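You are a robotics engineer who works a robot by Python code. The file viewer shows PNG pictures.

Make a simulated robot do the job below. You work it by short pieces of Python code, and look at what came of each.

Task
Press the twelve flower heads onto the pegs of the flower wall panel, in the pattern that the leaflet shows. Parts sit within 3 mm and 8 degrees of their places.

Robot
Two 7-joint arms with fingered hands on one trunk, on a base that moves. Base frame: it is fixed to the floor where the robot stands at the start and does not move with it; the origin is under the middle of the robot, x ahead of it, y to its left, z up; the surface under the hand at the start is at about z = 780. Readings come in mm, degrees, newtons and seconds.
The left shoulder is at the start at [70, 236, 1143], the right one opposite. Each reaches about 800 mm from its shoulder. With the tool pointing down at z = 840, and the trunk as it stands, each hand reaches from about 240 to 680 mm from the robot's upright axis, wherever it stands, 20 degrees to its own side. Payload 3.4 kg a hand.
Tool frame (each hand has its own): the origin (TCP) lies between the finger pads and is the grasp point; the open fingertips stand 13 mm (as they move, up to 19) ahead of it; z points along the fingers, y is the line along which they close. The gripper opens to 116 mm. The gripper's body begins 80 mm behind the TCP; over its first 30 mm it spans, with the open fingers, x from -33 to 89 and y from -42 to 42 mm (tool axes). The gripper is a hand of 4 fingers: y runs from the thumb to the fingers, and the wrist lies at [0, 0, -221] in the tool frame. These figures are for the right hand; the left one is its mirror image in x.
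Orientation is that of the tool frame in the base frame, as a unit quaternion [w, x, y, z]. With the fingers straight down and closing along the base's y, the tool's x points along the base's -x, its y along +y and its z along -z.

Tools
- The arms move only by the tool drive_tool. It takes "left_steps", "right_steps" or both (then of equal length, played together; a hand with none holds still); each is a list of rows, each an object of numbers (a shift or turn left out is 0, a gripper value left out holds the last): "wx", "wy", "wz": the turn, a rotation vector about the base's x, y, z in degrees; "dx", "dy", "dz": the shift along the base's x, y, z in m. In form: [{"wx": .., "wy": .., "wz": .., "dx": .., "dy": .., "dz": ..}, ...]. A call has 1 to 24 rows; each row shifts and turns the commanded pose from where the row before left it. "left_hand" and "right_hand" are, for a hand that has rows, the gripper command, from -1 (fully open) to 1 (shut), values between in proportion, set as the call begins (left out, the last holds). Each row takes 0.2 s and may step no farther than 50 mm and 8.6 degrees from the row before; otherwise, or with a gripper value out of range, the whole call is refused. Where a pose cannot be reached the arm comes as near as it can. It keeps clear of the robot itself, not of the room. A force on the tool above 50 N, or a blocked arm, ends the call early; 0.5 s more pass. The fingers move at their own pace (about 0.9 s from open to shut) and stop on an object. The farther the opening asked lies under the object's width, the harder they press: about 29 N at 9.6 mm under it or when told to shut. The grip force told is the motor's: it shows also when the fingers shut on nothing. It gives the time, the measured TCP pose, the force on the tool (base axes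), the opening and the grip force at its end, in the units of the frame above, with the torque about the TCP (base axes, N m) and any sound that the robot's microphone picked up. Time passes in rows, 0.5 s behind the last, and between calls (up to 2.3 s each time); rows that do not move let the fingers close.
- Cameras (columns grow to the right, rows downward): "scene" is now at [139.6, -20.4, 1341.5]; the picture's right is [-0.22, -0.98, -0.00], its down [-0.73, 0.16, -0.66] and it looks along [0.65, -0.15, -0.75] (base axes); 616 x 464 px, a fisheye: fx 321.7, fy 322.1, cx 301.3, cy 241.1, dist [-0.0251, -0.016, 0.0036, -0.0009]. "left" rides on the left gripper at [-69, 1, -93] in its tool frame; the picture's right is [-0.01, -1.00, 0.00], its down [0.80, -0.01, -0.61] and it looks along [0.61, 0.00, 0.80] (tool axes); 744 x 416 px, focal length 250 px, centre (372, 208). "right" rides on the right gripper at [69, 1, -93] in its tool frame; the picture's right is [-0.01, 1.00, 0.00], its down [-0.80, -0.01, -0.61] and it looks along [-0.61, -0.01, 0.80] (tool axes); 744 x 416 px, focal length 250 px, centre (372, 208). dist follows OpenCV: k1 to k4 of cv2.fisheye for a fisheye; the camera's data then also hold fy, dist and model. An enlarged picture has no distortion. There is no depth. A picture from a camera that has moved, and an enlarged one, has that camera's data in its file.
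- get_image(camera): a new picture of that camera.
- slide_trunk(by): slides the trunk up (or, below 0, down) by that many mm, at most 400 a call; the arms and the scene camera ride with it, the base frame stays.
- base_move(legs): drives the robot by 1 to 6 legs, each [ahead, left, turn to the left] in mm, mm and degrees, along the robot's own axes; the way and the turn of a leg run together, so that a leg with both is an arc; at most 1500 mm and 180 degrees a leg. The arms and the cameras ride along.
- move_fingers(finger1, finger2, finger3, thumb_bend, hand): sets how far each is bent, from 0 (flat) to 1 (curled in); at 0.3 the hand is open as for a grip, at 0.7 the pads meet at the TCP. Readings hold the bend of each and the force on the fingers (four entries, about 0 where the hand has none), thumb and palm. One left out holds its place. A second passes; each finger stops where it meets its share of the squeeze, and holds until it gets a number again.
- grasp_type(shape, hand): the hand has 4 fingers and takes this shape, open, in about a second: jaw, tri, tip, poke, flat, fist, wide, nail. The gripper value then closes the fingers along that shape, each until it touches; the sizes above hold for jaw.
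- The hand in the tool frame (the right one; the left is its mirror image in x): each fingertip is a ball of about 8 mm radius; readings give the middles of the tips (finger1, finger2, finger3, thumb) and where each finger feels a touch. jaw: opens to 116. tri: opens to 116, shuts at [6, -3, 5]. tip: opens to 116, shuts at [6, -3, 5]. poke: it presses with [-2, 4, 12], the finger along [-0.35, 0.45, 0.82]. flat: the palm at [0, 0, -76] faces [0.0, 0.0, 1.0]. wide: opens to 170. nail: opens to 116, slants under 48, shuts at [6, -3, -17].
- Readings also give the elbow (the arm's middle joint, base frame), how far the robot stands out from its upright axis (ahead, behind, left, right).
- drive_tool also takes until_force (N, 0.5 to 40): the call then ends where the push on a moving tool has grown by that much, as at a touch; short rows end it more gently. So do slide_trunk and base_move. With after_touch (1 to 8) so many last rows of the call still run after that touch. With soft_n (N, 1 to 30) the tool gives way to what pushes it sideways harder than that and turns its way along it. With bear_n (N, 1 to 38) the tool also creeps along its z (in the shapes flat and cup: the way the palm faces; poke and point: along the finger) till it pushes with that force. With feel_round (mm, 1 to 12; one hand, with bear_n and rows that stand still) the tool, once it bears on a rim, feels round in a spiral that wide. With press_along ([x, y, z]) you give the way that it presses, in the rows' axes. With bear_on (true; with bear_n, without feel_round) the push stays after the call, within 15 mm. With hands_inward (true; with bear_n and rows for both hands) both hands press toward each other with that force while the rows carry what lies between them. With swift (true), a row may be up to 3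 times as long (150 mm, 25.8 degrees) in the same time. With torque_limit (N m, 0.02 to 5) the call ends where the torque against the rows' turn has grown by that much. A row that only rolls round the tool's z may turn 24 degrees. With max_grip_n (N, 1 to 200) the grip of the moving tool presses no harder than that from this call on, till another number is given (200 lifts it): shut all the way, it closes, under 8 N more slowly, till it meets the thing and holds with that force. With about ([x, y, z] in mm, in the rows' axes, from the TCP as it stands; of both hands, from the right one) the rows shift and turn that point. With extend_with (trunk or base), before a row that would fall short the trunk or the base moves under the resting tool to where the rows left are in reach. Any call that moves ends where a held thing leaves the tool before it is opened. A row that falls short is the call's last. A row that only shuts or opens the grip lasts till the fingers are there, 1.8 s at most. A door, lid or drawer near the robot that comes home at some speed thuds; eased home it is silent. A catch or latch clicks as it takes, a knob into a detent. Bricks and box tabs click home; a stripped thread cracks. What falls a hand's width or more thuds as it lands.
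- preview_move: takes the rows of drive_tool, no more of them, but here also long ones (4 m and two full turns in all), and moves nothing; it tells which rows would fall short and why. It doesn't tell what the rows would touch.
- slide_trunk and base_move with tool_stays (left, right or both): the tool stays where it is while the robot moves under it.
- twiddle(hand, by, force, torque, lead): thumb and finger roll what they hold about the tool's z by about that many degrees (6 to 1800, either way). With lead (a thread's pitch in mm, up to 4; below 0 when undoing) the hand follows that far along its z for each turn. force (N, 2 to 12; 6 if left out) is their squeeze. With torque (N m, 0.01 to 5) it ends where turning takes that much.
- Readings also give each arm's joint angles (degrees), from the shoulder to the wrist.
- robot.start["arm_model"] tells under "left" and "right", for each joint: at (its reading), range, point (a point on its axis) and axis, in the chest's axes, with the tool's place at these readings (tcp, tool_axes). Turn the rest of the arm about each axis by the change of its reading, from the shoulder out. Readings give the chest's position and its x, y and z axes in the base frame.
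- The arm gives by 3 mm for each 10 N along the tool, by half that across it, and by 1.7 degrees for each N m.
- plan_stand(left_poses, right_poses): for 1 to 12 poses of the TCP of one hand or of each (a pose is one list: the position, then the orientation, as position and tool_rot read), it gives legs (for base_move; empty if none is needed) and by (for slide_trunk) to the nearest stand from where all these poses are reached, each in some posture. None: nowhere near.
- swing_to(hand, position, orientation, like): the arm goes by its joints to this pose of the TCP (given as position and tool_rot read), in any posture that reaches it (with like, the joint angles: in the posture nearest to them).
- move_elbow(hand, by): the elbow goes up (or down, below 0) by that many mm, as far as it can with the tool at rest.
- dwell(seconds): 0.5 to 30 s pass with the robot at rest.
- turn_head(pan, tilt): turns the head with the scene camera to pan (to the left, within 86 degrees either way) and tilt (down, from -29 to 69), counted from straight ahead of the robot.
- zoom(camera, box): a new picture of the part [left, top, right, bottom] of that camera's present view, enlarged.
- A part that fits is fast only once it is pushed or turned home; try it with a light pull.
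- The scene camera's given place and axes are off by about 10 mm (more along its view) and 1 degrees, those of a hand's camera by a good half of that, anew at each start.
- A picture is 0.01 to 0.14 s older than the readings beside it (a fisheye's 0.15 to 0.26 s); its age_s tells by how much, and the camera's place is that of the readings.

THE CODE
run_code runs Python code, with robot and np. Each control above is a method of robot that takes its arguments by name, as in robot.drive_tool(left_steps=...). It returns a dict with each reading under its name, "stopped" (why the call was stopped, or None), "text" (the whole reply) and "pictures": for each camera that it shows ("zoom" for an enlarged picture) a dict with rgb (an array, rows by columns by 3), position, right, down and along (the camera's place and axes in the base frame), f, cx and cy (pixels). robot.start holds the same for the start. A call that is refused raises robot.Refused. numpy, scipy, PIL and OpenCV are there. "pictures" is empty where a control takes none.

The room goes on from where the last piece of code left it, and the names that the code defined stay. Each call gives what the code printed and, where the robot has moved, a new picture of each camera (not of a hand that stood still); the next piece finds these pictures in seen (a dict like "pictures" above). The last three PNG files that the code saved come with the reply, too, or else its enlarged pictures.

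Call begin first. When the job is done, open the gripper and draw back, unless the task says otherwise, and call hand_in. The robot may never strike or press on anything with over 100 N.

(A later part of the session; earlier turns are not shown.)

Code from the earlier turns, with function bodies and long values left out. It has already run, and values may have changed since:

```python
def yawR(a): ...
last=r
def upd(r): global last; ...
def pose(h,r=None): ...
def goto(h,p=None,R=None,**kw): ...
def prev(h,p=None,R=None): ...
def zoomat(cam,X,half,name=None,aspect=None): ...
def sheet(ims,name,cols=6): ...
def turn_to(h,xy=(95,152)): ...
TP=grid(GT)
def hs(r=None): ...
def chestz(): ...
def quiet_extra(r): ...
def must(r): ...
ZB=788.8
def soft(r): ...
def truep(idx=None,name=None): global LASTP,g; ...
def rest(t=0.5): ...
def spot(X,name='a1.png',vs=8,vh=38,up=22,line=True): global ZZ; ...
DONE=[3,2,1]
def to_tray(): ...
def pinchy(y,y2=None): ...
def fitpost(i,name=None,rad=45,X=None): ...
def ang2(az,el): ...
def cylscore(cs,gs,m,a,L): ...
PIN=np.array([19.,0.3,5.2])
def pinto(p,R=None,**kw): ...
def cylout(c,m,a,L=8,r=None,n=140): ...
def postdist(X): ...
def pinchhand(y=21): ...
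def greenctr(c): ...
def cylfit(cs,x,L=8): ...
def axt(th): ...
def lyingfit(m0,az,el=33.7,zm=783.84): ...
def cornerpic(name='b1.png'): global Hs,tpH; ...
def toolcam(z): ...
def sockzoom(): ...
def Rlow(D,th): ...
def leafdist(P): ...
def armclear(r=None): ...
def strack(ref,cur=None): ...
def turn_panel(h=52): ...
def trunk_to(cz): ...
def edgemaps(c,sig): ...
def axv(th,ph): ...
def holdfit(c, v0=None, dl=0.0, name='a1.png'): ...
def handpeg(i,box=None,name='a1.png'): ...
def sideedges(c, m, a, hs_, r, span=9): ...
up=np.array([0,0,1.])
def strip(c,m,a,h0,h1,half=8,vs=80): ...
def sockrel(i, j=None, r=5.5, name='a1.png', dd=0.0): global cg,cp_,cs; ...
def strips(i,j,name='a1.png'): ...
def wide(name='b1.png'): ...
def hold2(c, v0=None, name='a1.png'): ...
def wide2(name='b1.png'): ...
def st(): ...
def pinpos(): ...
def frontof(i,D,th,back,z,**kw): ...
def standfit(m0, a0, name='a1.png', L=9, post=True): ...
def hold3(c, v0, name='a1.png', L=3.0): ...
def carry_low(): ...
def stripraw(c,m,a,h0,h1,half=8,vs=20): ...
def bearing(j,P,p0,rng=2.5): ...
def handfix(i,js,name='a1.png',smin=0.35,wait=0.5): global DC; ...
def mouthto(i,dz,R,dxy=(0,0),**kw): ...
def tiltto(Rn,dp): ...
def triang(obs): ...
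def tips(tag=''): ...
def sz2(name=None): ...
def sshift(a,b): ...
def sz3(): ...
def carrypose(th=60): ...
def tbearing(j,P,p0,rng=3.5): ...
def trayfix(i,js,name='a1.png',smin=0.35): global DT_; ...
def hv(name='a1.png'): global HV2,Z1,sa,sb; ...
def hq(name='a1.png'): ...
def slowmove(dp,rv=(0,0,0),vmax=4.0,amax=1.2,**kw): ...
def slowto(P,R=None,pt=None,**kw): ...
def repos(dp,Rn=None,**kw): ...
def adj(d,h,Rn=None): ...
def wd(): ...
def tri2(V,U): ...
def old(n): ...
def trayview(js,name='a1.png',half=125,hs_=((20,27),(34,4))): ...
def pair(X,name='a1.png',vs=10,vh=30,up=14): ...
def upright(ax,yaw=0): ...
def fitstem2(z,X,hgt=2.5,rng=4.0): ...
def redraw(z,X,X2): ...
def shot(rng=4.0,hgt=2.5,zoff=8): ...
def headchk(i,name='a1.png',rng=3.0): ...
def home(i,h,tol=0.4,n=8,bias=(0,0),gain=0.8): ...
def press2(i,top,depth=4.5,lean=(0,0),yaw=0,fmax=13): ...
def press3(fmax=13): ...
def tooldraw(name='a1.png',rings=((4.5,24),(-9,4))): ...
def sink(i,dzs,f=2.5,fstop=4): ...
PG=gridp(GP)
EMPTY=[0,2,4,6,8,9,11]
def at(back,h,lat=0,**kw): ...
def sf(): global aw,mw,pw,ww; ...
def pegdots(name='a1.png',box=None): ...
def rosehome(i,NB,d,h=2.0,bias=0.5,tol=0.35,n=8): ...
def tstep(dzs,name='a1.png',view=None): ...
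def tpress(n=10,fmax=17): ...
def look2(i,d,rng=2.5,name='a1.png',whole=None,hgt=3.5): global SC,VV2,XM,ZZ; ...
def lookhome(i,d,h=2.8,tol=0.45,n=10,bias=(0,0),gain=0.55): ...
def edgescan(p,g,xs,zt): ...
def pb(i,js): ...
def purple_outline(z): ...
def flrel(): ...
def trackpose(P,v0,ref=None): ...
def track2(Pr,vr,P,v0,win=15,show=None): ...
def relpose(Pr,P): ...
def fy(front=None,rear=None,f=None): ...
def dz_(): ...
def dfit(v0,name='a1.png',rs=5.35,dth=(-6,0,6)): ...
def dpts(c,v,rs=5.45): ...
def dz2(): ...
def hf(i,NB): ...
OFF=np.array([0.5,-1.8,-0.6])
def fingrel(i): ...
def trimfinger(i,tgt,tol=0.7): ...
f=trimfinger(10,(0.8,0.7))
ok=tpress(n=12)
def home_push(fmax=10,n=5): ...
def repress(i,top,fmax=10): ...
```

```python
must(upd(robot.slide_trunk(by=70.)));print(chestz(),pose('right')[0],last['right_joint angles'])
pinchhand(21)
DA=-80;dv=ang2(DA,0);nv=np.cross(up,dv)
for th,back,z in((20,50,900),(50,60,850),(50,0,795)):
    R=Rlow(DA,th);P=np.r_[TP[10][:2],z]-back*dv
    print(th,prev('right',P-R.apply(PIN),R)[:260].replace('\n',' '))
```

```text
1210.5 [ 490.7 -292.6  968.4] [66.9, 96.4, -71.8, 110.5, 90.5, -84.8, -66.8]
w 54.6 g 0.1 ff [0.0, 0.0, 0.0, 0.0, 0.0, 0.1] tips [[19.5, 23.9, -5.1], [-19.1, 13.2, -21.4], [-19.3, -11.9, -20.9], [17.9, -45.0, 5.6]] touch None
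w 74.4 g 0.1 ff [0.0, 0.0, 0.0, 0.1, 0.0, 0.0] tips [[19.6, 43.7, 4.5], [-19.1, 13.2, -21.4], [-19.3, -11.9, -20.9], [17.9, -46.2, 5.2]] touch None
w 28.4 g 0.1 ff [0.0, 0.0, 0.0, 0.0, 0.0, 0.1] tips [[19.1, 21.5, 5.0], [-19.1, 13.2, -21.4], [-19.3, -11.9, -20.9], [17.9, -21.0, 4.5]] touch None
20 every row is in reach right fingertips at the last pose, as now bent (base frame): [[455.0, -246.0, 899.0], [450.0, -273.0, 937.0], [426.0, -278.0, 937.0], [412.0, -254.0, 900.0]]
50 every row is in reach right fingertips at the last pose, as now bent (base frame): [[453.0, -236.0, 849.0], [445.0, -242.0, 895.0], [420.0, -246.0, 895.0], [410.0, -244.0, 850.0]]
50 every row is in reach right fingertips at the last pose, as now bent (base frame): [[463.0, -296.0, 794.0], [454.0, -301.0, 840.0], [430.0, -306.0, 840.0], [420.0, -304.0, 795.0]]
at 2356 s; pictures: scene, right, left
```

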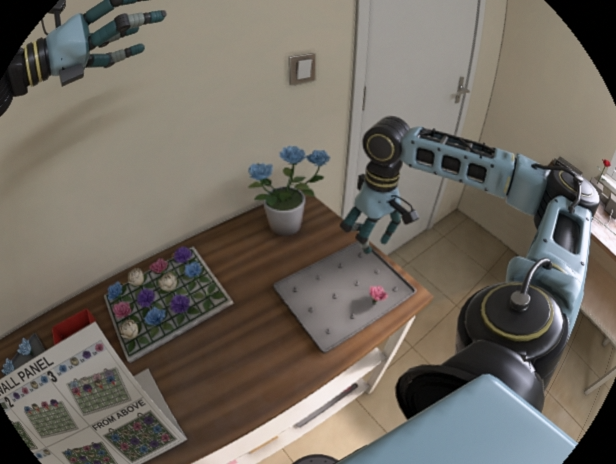

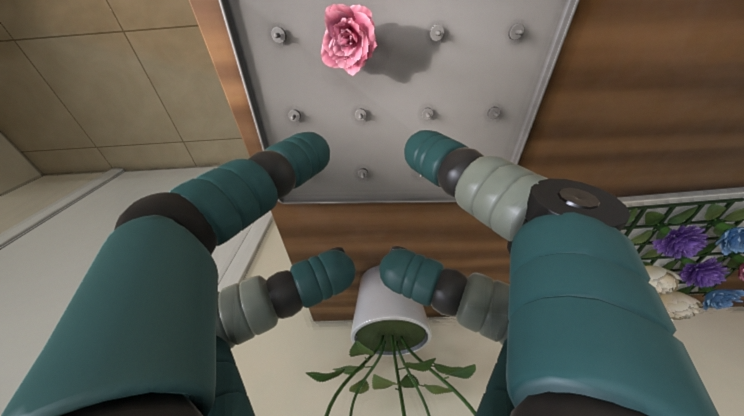

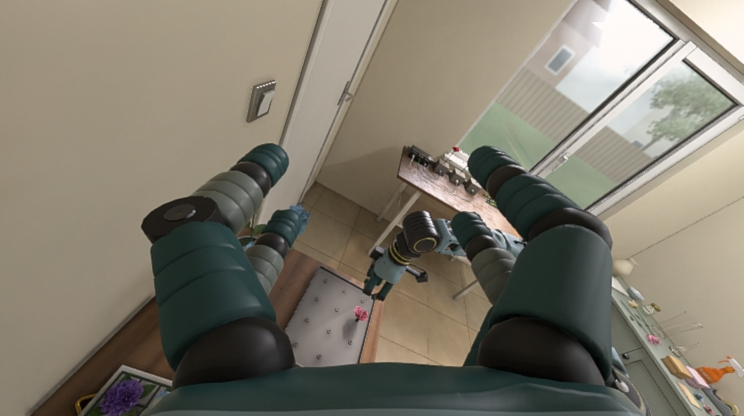

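```python
must(frontof(10,DA,15,45,915,step=20,astep=6,quiet=True));print(last['right_joint angles'],last['right_elbow'])
must(frontof(10,DA,50,65,860,step=15,astep=4,quiet=True));print(last['right_joint angles'],last['right_elbow'])
must(frontof(10,DA,50,46,818,step=8,quiet=True,until_force=3));rest();print(last['right_joint angles'],pinpos())
DT_=np.array([2.0,-1.2,2.0]);print(EMPTY)
post,t,R=trayfix(10,[11,7,6,3,2,9],name='b1.png')
a0=np.array([0.03,-0.22,1.0]);a0/=np.linalg.norm(a0)
mw,aw,pw=standfit(post+[0,0,1.0],a0,name='c1.png');print('axis dv %.2f nv %.2f'%(aw@dv,aw@nv))
```

```text
[58.8, 101.7, -76.5, 132.0, 68.5, -80.1, 28.2] [170.8, -353.3, 1228.2]
[46.8, 72.6, -86.5, 131.2, 27.3, -113.7, 56.2] [272.3, -329.7, 1137.0]
[43.1, 71.7, -88.6, 124.0, 23.2, -106.2, 57.0] [ 432.27 -256.38  816.83]
[0, 2, 4, 6, 8, 9, 11, 7, 1, 3, 5]
   bearings [(10, 1.64, 0.87), (6, 2.0, 0.79), (2, 1.64, 0.68), (9, 2.0, 0.79)] res [ 0.04 -0.13  0.11 -0.01] e [-1.76 -1.3   0.18]
   post in FK [ 441.56 -296.59  786.8 ] dist 135.7
stand v [-0.06  0.62  2.49 -1.32  1.56] score 0.94 mouth [ 441.91 -299.11  787.42] axis [ 0.06 -0.24  0.97] pinch-mouth [-9.16 43.67 29.83]
axis dv 0.24 nv 0.01
at 2364 s; pictures: scene, right, b1.png, c1.png
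```

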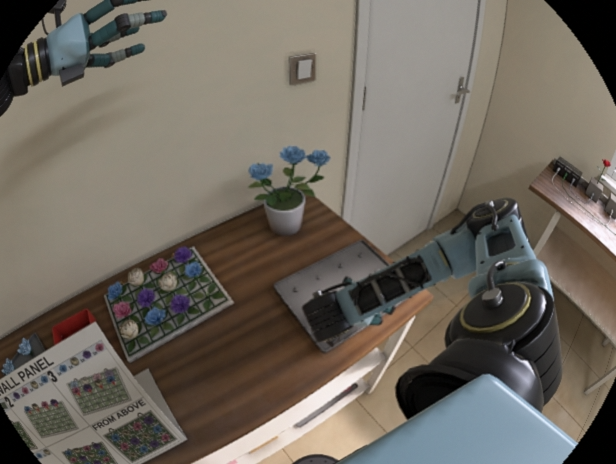

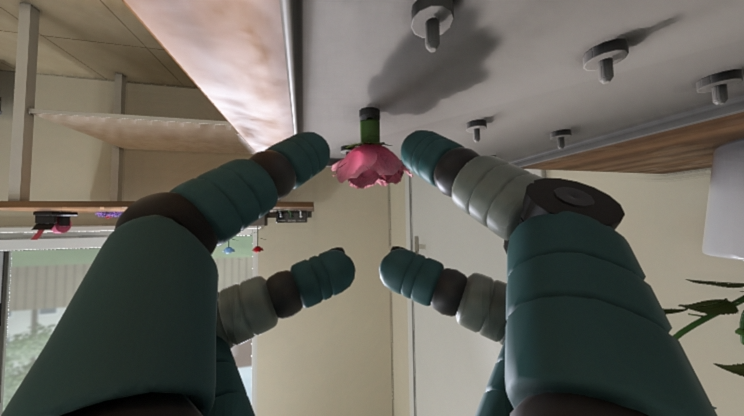

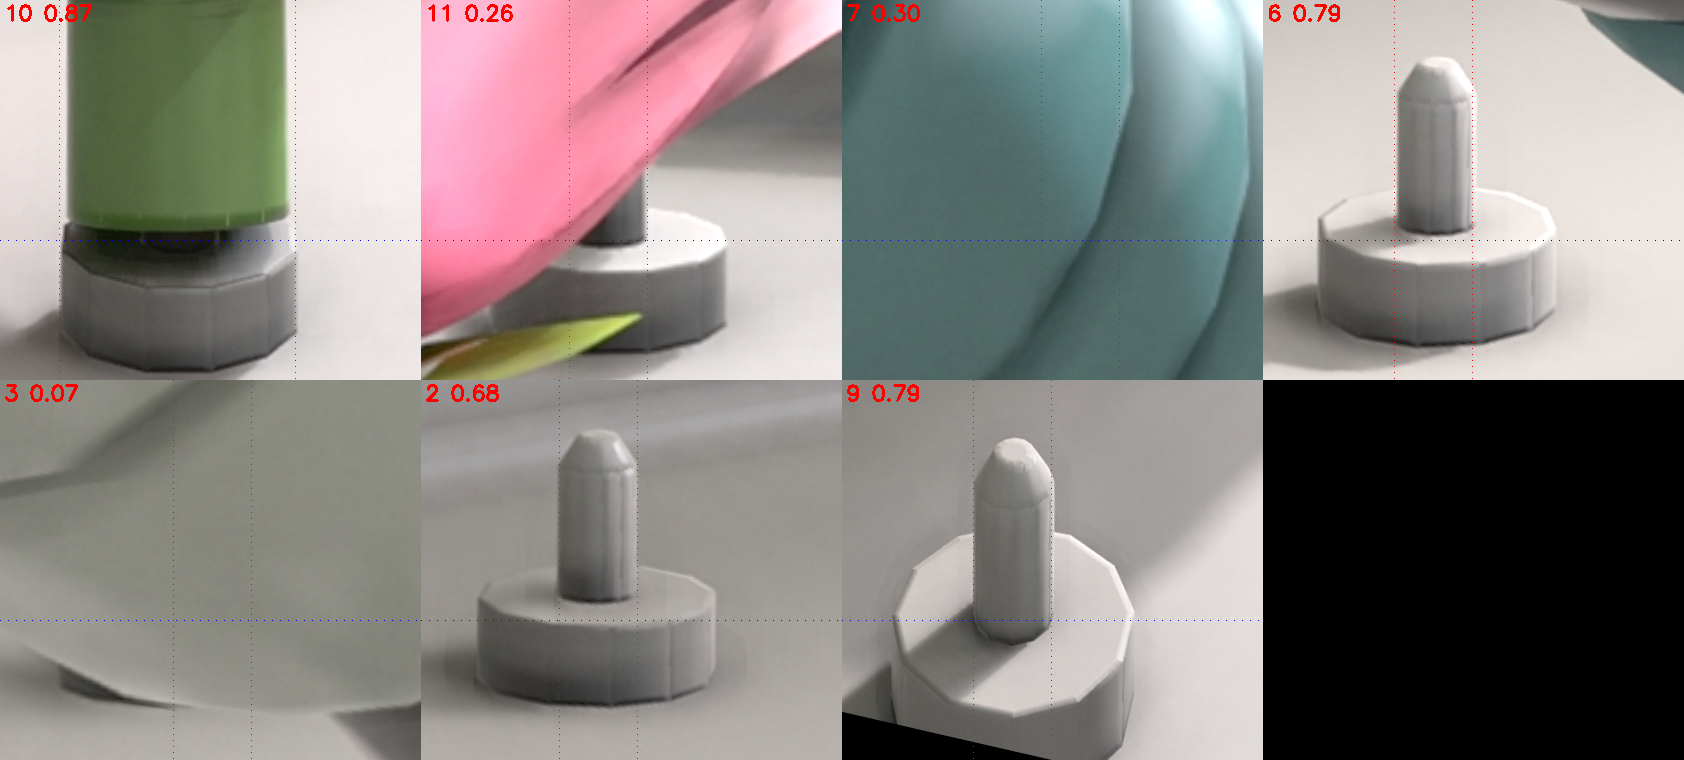

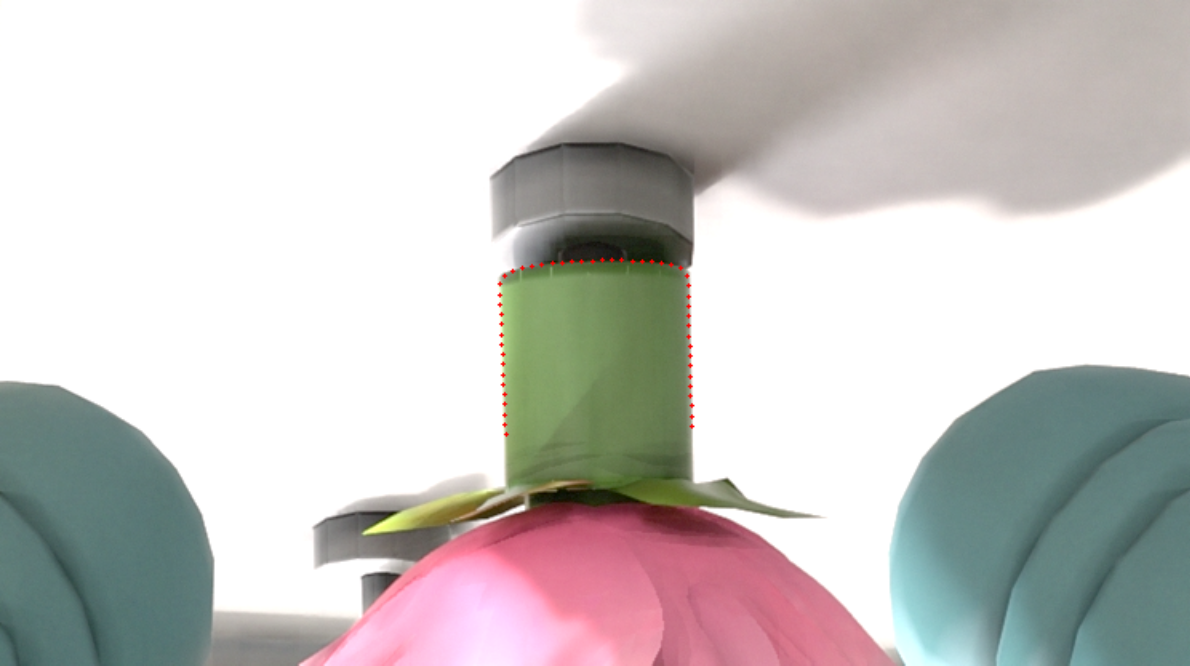

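```python
post=np.array([441.7,-297.8,787.6]);R7=Rlow(DA,50);pinchy(19);ims=[]
for b,h in ((40,18),(28,15),(20,11.5),(12,9.5),(5,8)):
    must(at(b,h,step=2.0 if b>25 else 1.3,quiet=True,until_force=2));print(b,last['right_finger forces'],last['right_force'],last.get('right_touch'));ims.append(wide2(None))
    if max(last['right_finger forces'])>0.5:break
sheet(ims[-4:],'a1.png',2);e=sf();print(e)
post_,t,R=trayfix(10,[6,2,9,7,3,1],name='b1.png');print('mouth - post (along)',(mw-post_)@dv,(mw-post_)@nv)
```

```text
w 24.5 g 0.1 ff [0.0, 0.1, 0.0, 0.0, 0.1, 0.1] tips [[18.5, 20.7, 5.0], [-19.1, 13.2, -21.4], [-19.3, -11.9, -20.9], [17.4, -20.0, 4.8]] touch None
40 [0.0, 0.1, 0.0, 0.0, 0.0, 0.1] [0.0, -0.4, 0.0] None
28 [0.0, 0.0, 0.1, 0.0, 0.1, 0.1] [-0.2, 0.2, -0.3] None
20 [0.0, 0.0, 0.0, 0.0, 0.1, 0.0] [0.6, 0.0, 0.6] None
12 [0.0, 0.0, 0.0, 0.1, 0.0, 0.0] [0.2, -0.2, 0.0] None
5 [0.1, 0.0, 0.0, 0.0, 0.0, 0.1] [-0.2, -0.3, -0.3] None
stand v [-0.72  0.84 -0.72  0.25  0.58] score 0.91 mouth [ 441.15 -298.81  788.46] axis [ 0.05 -0.25  0.97] pinch-mouth [-1.44  5.59  6.08]
axis dv 0.25 nv 0.01 | dl -7.51 lat -0.49 h 4.42 theta_rel 64.5
[ 1.74 -6.94  0.79]
   bearings [(10, -0.8, 0.64), (6, -0.9, 0.56), (2, -1.2, 0.73), (7, -1.96, 0.42)] res [-0.08  0.01 -0.12  0.33] e [-0.01 -0.77  1.04]
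   post in FK [ 440.62 -295.98  786.8 ] dist 96.63
mouth - post (along) 2.8790129235823625 0.0322002441754382
at 2374 s; pictures: scene, right, a1.png, c1.png, b1.png
```

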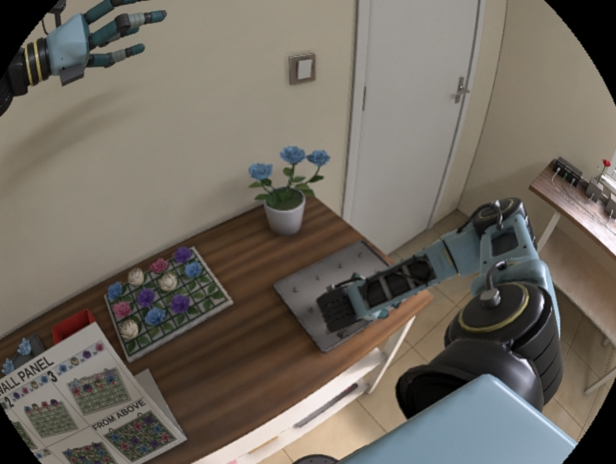

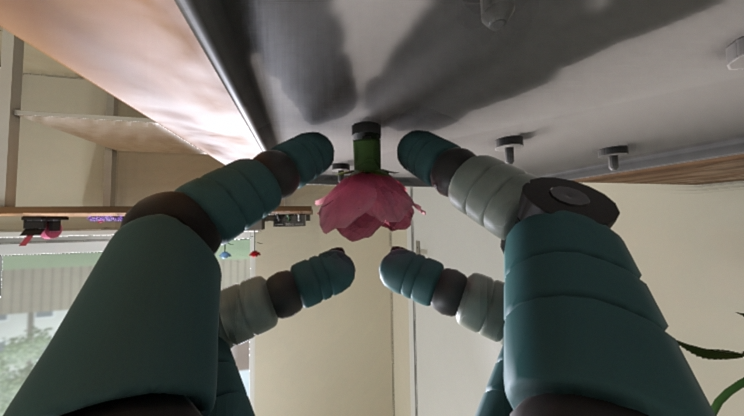

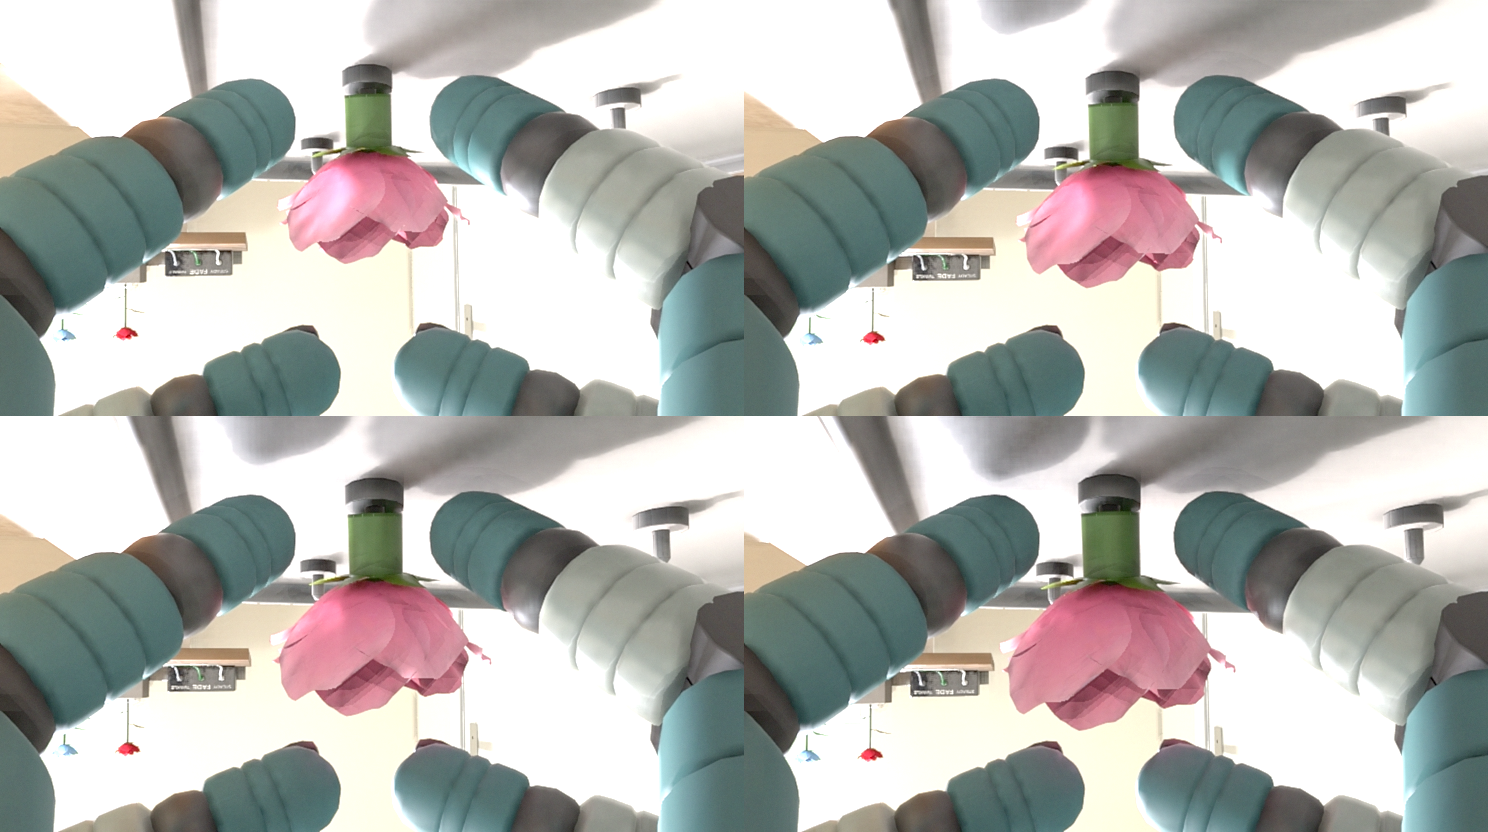

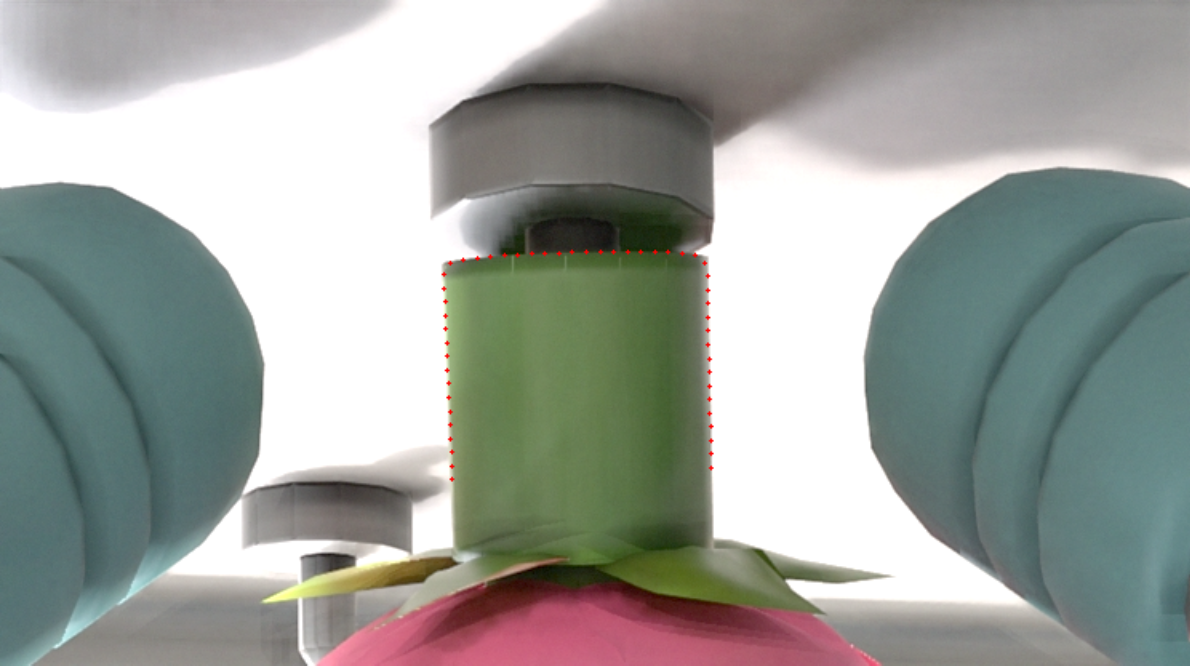

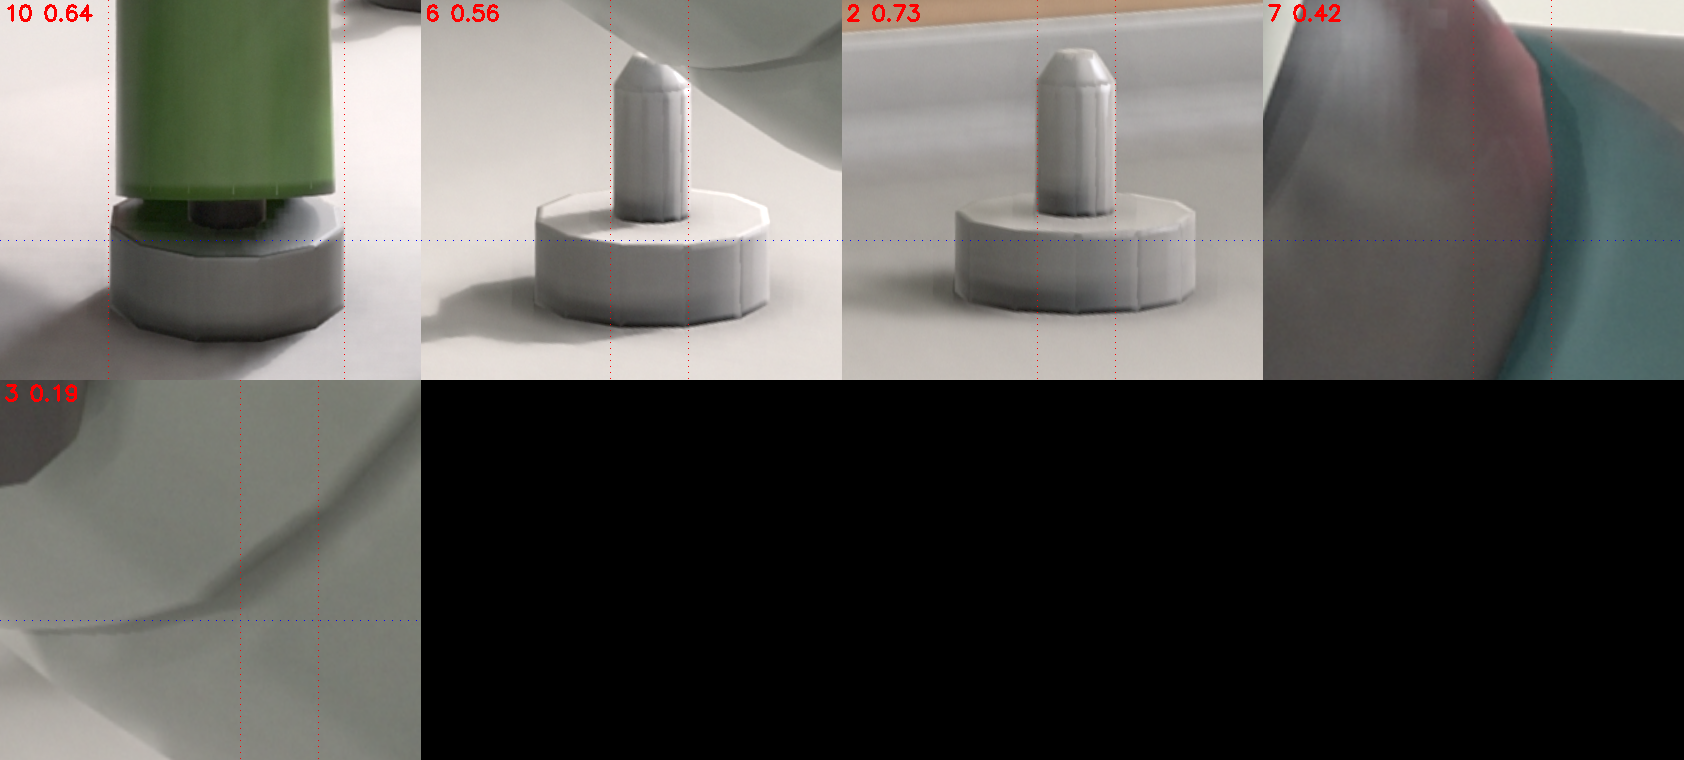

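```python
def sfg(dl=-1.6,h=7.0):
    global mw,aw
    m0,a0=mw.copy(),aw.copy();e=sf()
    if np.linalg.norm(mw-m0)>3.2 or aw@a0<0.993:
        mw,aw=m0,a0;raise RuntimeError('fit jumped')
    return e+(dl+0.8)*ww+(h-7.0)*aw
e=e-0.8*ww
slowmove(e-1.5*ww,vmax=1.2);hs();pinchy(16.5);e=sfg()
for k in range(5):
    if abs(e@ww)<0.45 and abs(e@nv)<0.7 and abs(e@aw)<0.8:break
    assert np.linalg.norm(e)<3.5
    slowmove(e*0.8,vmax=1);e=sfg()
hs();print(last['right_force'],e@ww,e@nv,e@aw)
```

```text
w 24.2 g 0.0 ff [0.1, 0.1, 0.0, 0.0, 0.1, 0.0] tips [[18.5, 20.7, 5.0], [-19.1, 13.2, -21.4], [-19.3, -11.9, -20.9], [17.4, -20.0, 4.8]] touch None
w 18.7 g 0.0 ff [0.0, 0.0, 0.1, 0.0, 0.1, 0.0] tips [[17.9, 16.6, 4.0], [-19.1, 13.2, -21.4], [-19.3, -11.9, -20.9], [18.0, -17.0, 5.4]] touch None
stand v [-0.41 -0.14 -1.   -0.11 -0.12] score 0.92 mouth [ 440.6  -297.89  788.66] axis [ 0.05 -0.25  0.97] pinch-mouth [0.25 0.99 6.95]
axis dv 0.25 nv 0.01 | dl -3.05 lat 0.34 h 6.49 theta_rel 64.3
stand v [-0.01 -0.12 -0.19  0.18  0.37] score 0.92 mouth [ 440.56 -297.67  788.61] axis [ 0.05 -0.25  0.97] pinch-mouth [ 0.52 -0.95  8.08]
axis dv 0.26 nv 0.01 | dl -1.49 lat 0.28 h 8.07 theta_rel 64.7
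stand v [-0.07 -0.66  1.21 -0.04 -0.24] score 0.91 mouth [ 440.61 -298.6   787.6 ] axis [ 0.05 -0.25  0.97] pinch-mouth [ 0.01 -0.42  6.4 ]
axis dv 0.25 nv 0.01 | dl -1.62 lat -0.12 h 6.30 theta_rel 64.5
w 18.7 g 0.0 ff [0.1, 0.1, 0.0, 0.0, 0.0, 0.0] tips [[17.9, 16.6, 4.0], [-19.1, 13.2, -21.4], [-19.3, -11.9, -20.9], [18.0, -17.0, 5.4]] touch None
[-0.4, 0.2, -0.6] 0.017706166018014047 0.12387445553651837 0.7031372566569558
at 2380 s; pictures: scene, right, c1.png
```

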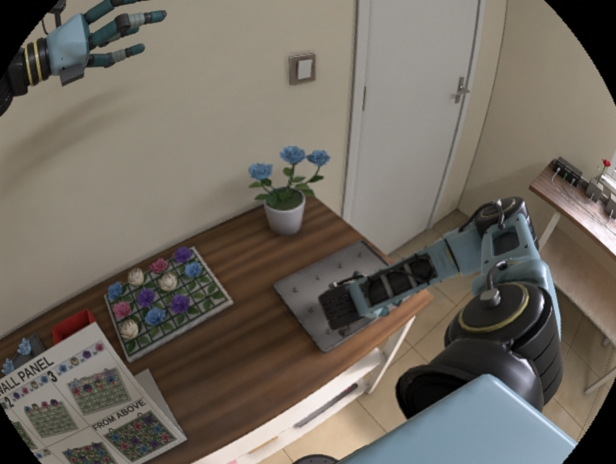

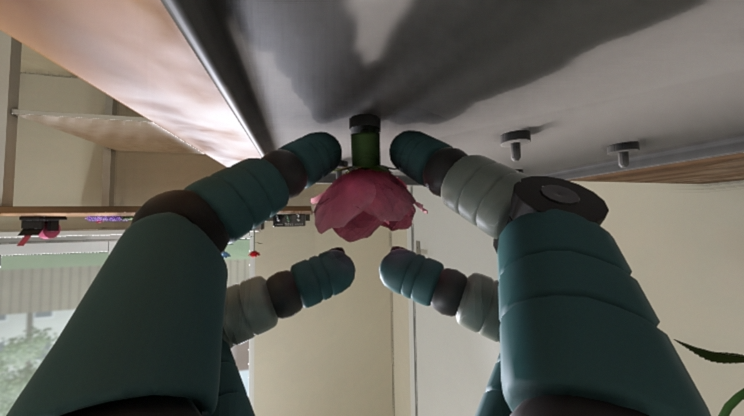

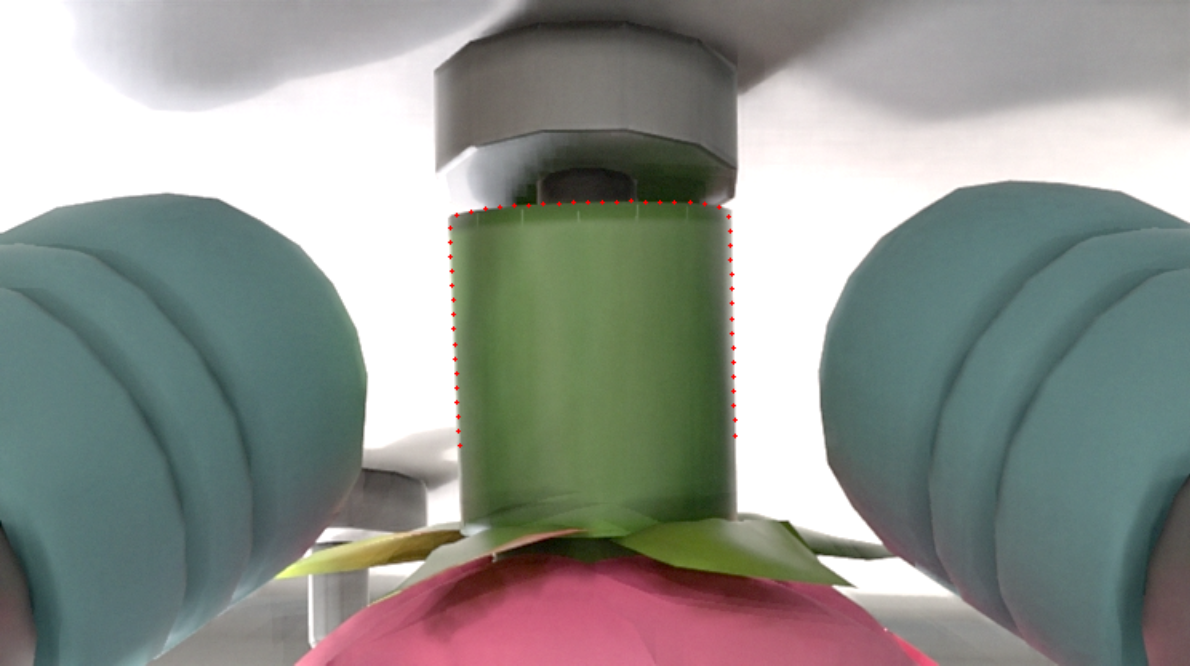

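```python
e=sfg(dl=-1.05)
for k in range(5):
    if abs(e@ww)<0.4 and abs(e@nv)<0.7 and abs(e@aw)<0.8:break
    assert np.linalg.norm(e)<3.5
    slowmove(e*0.85,vmax=1);e=sfg(dl=-1.05)
assert abs(e@ww)<0.6
upd(robot.drive_tool(right_steps=[{}],max_grip_n=4))
for y in(13.5,12,10.2):pinchy(y)
rest();HV2=np.array([7.0,0.3,64,0,-0.8]);hq()
```

```text
stand v [ 0.05  0.06 -0.02 -0.05 -0.33] score 0.92 mouth [ 440.67 -298.6   787.66] axis [ 0.05 -0.24  0.97] pinch-mouth [ 0.06 -0.43  6.43]
axis dv 0.25 nv 0.01 | dl -1.57 lat -0.08 h 6.34 theta_rel 64.1
stand v [ 1.37  0.19  0.06 -0.11  1.03] score 0.92 mouth [ 442.05 -298.54  787.79] axis [ 0.06 -0.26  0.96] pinch-mouth [ 1.12 -1.55  7.57]
axis dv 0.27 nv 0.01 | dl -0.75 lat 0.74 h 7.76 theta_rel 65.2
stand v [-1.54 -0.47 -0.95  0.03 -0.97] score 0.92 mouth [ 440.36 -297.76  787.69] axis [ 0.05 -0.24  0.97] pinch-mouth [ 0.4  -0.84  6.56]
axis dv 0.25 nv 0.01 | dl -1.16 lat 0.18 h 6.58 theta_rel 64.2
w 13.3 g 0.1 ff [0.0, 0.0, 0.0, 0.0, 0.0, 0.1] tips [[19.1, 15.3, 4.1], [-19.1, 13.2, -21.4], [-19.3, -11.9, -20.9], [18.3, -14.6, 5.7]] touch None
w 10.8 g 0.2 ff [0.1, 0.1, 0.0, 0.0, 0.2, 0.0] tips [[18.7, 13.0, 3.6], [-19.1, 13.2, -21.4], [-19.3, -11.9, -20.9], [18.1, -13.0, 3.8]] touch None
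w 9.2 g 1.1 ff [0.8, 0.0, 0.0, 0.1, 1.2, 0.0] tips [[19.6, 13.7, 5.9], [-19.1, 13.2, -21.4], [-19.3, -11.9, -20.9], [19.0, -10.5, 4.1]] touch [[17.8, 6.5, 3.9], None, None, [19.8, -3.8, 4.9]]
w 9.4 g 1.0 ff [0.9, 0.1, 0.1, 0.1, 0.8, 0.0] tips [[18.9, 12.7, 5.1], [-19.1, 13.2, -21.4], [-19.3, -11.9, -20.9], [18.3, -10.7, 4.8]] touch [[17.8, 5.3, 5.2], None, None, [19.1, -4.4, 5.3]]
   hold h0 7.40 y 1.32 theta 65.0 roll 3.1 dl -1.01 score 0.76 mouth [24.98  0.92  8.64]
at 2387 s; pictures: scene, right, c1.png, a1.png
```

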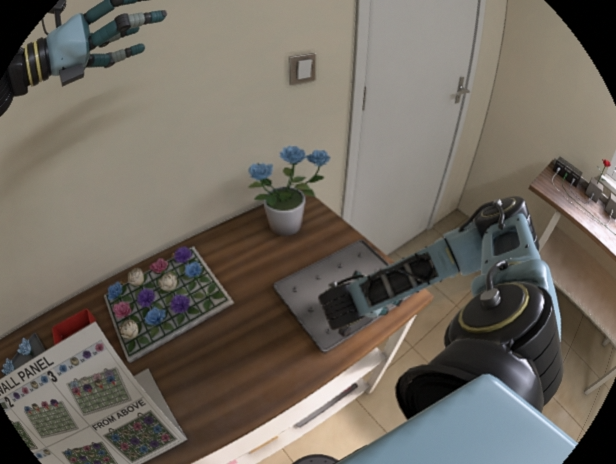

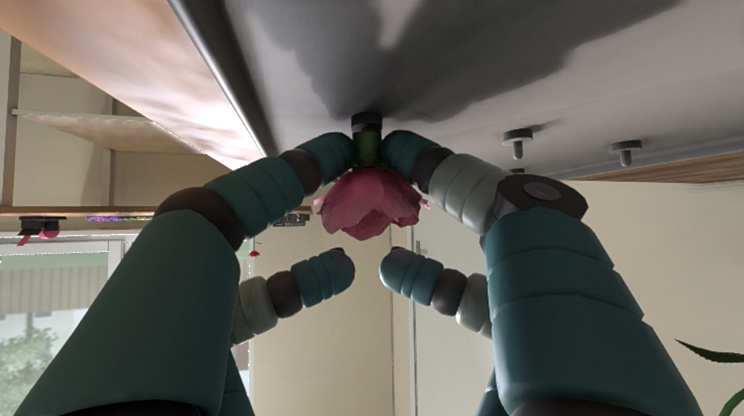

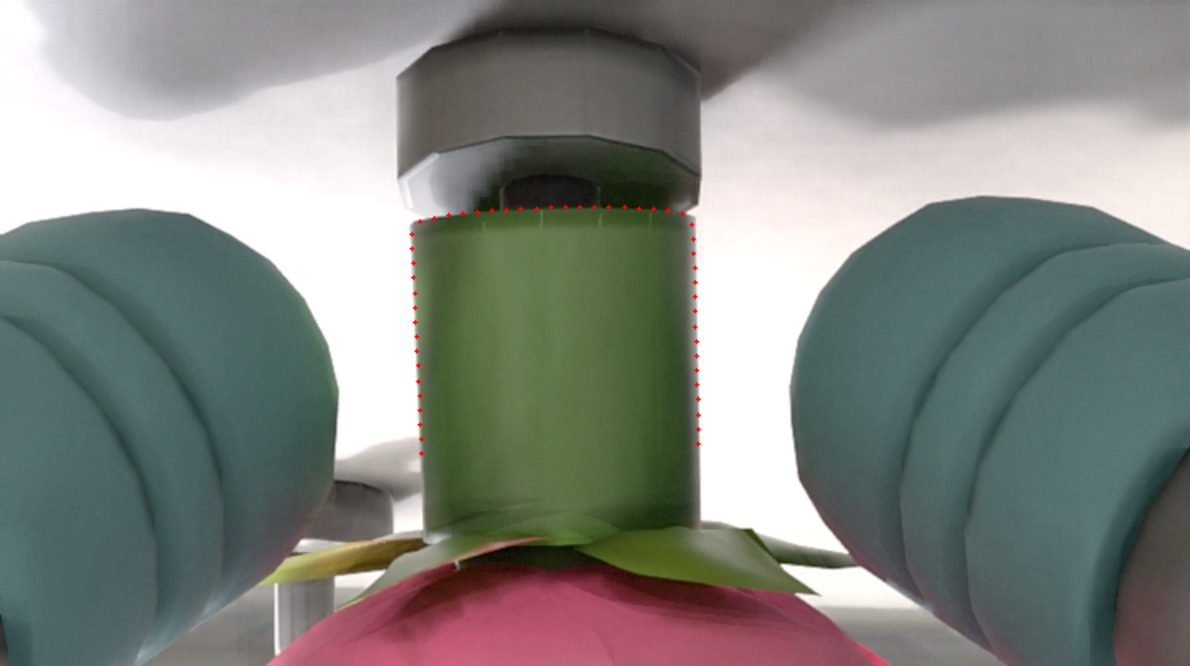

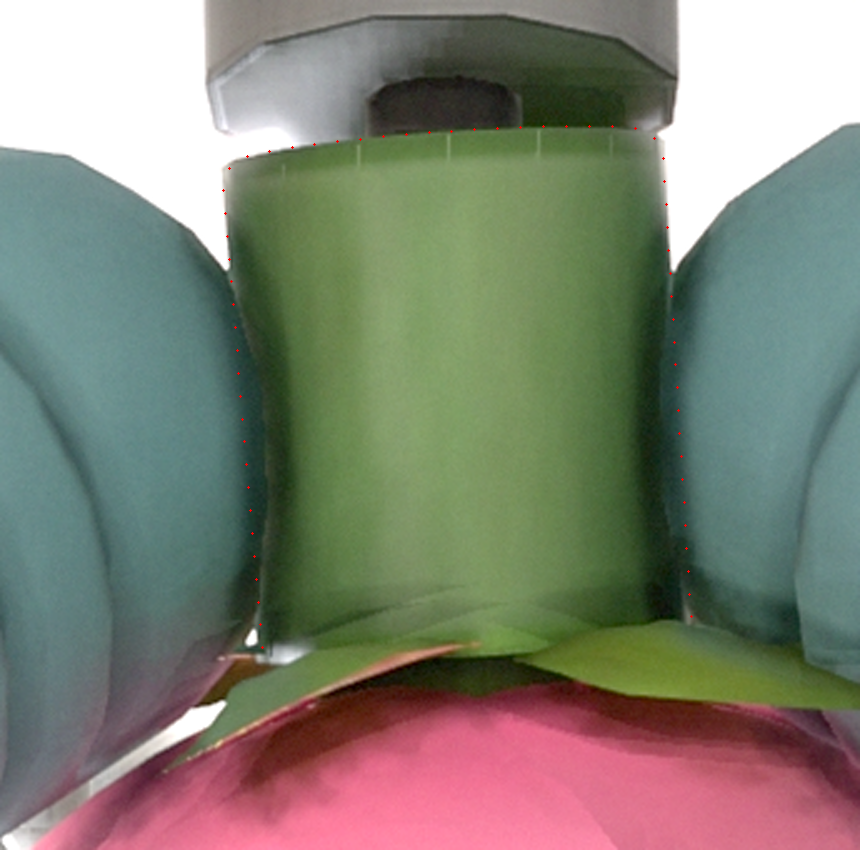

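```python
for y in(9.4,8.7):
    if min(last['right_finger forces'][0],last['right_finger forces'][4])>1.5:break
    pinchy(y);rest()
hq();ims=[sz2()]
soft(upd(robot.slide_trunk(by=4.)));rest();hq();ims.append(sz2());print(last['right_force'])
soft(upd(robot.slide_trunk(by=7.)));rest();hq();ims.append(sz2());rest(2);hq();ims.append(sz2());sheet(ims,'b1.png',2)
```

```text
w 7.7 g 2.9 ff [2.2, 0.0, 0.0, 0.0, 2.8, 0.0] tips [[18.9, 12.7, 5.1], [-19.1, 13.2, -21.4], [-19.3, -11.9, -20.9], [17.5, -9.5, 5.3]] touch [[18.2, 7.3, 4.7], None, None, [19.4, -2.9, 5.3]]
w 7.8 g 2.7 ff [2.1, 0.0, 0.0, 0.0, 3.0, 0.0] tips [[18.9, 12.7, 5.1], [-19.1, 13.2, -21.4], [-19.3, -11.9, -20.9], [17.5, -9.5, 5.3]] touch [[18.7, 7.2, 4.9], None, None, [18.7, -2.7, 4.8]]
   hold h0 7.34 y 2.09 theta 64.1 roll 3.3 dl -1.01 score 0.72 mouth [24.85  1.66  8.7 ]
w 8.2 g 2.6 ff [2.3, 0.1, 0.1, 0.1, 2.4, 0.1] tips [[18.6, 14.1, 5.0], [-19.1, 13.2, -21.4], [-19.3, -11.9, -20.9], [17.7, -8.4, 5.2]] touch [[18.0, 7.6, 4.5], None, None, [18.6, -2.8, 5.5]]
   hold h0 7.32 y 2.37 theta 64.9 roll 3.2 dl -2.10 score 0.77 mouth [24.43  1.96  9.6 ]
[-0.5, -0.2, -0.7]
w 8.2 g 2.2 ff [2.3, 0.0, 0.0, 0.0, 2.3, 0.1] tips [[18.6, 14.1, 5.0], [-19.1, 13.2, -21.4], [-19.3, -11.9, -20.9], [17.7, -8.4, 5.2]] touch [[18.1, 7.2, 5.2], None, None, [19.0, -3.0, 5.3]]
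   hold h0 7.26 y 2.46 theta 66.4 roll 3.2 dl -1.42 score 0.84 mouth [24.77  2.06  8.8 ]
w 8.2 g 2.2 ff [2.3, 0.0, 0.1, 0.1, 2.3, 0.1] tips [[18.6, 14.1, 5.0], [-19.1, 13.2, -21.4], [-19.3, -11.9, -20.9], [17.7, -8.4, 5.2]] touch [[18.3, 7.1, 5.5], None, None, [19.0, -3.3, 5.1]]
   hold h0 7.35 y 2.51 theta 66.7 roll 3.0 dl -3.04 score 0.82 mouth [24.24  2.13 10.3 ]
at 2393 s; pictures: scene, right, left, a1.png, b1.png
```

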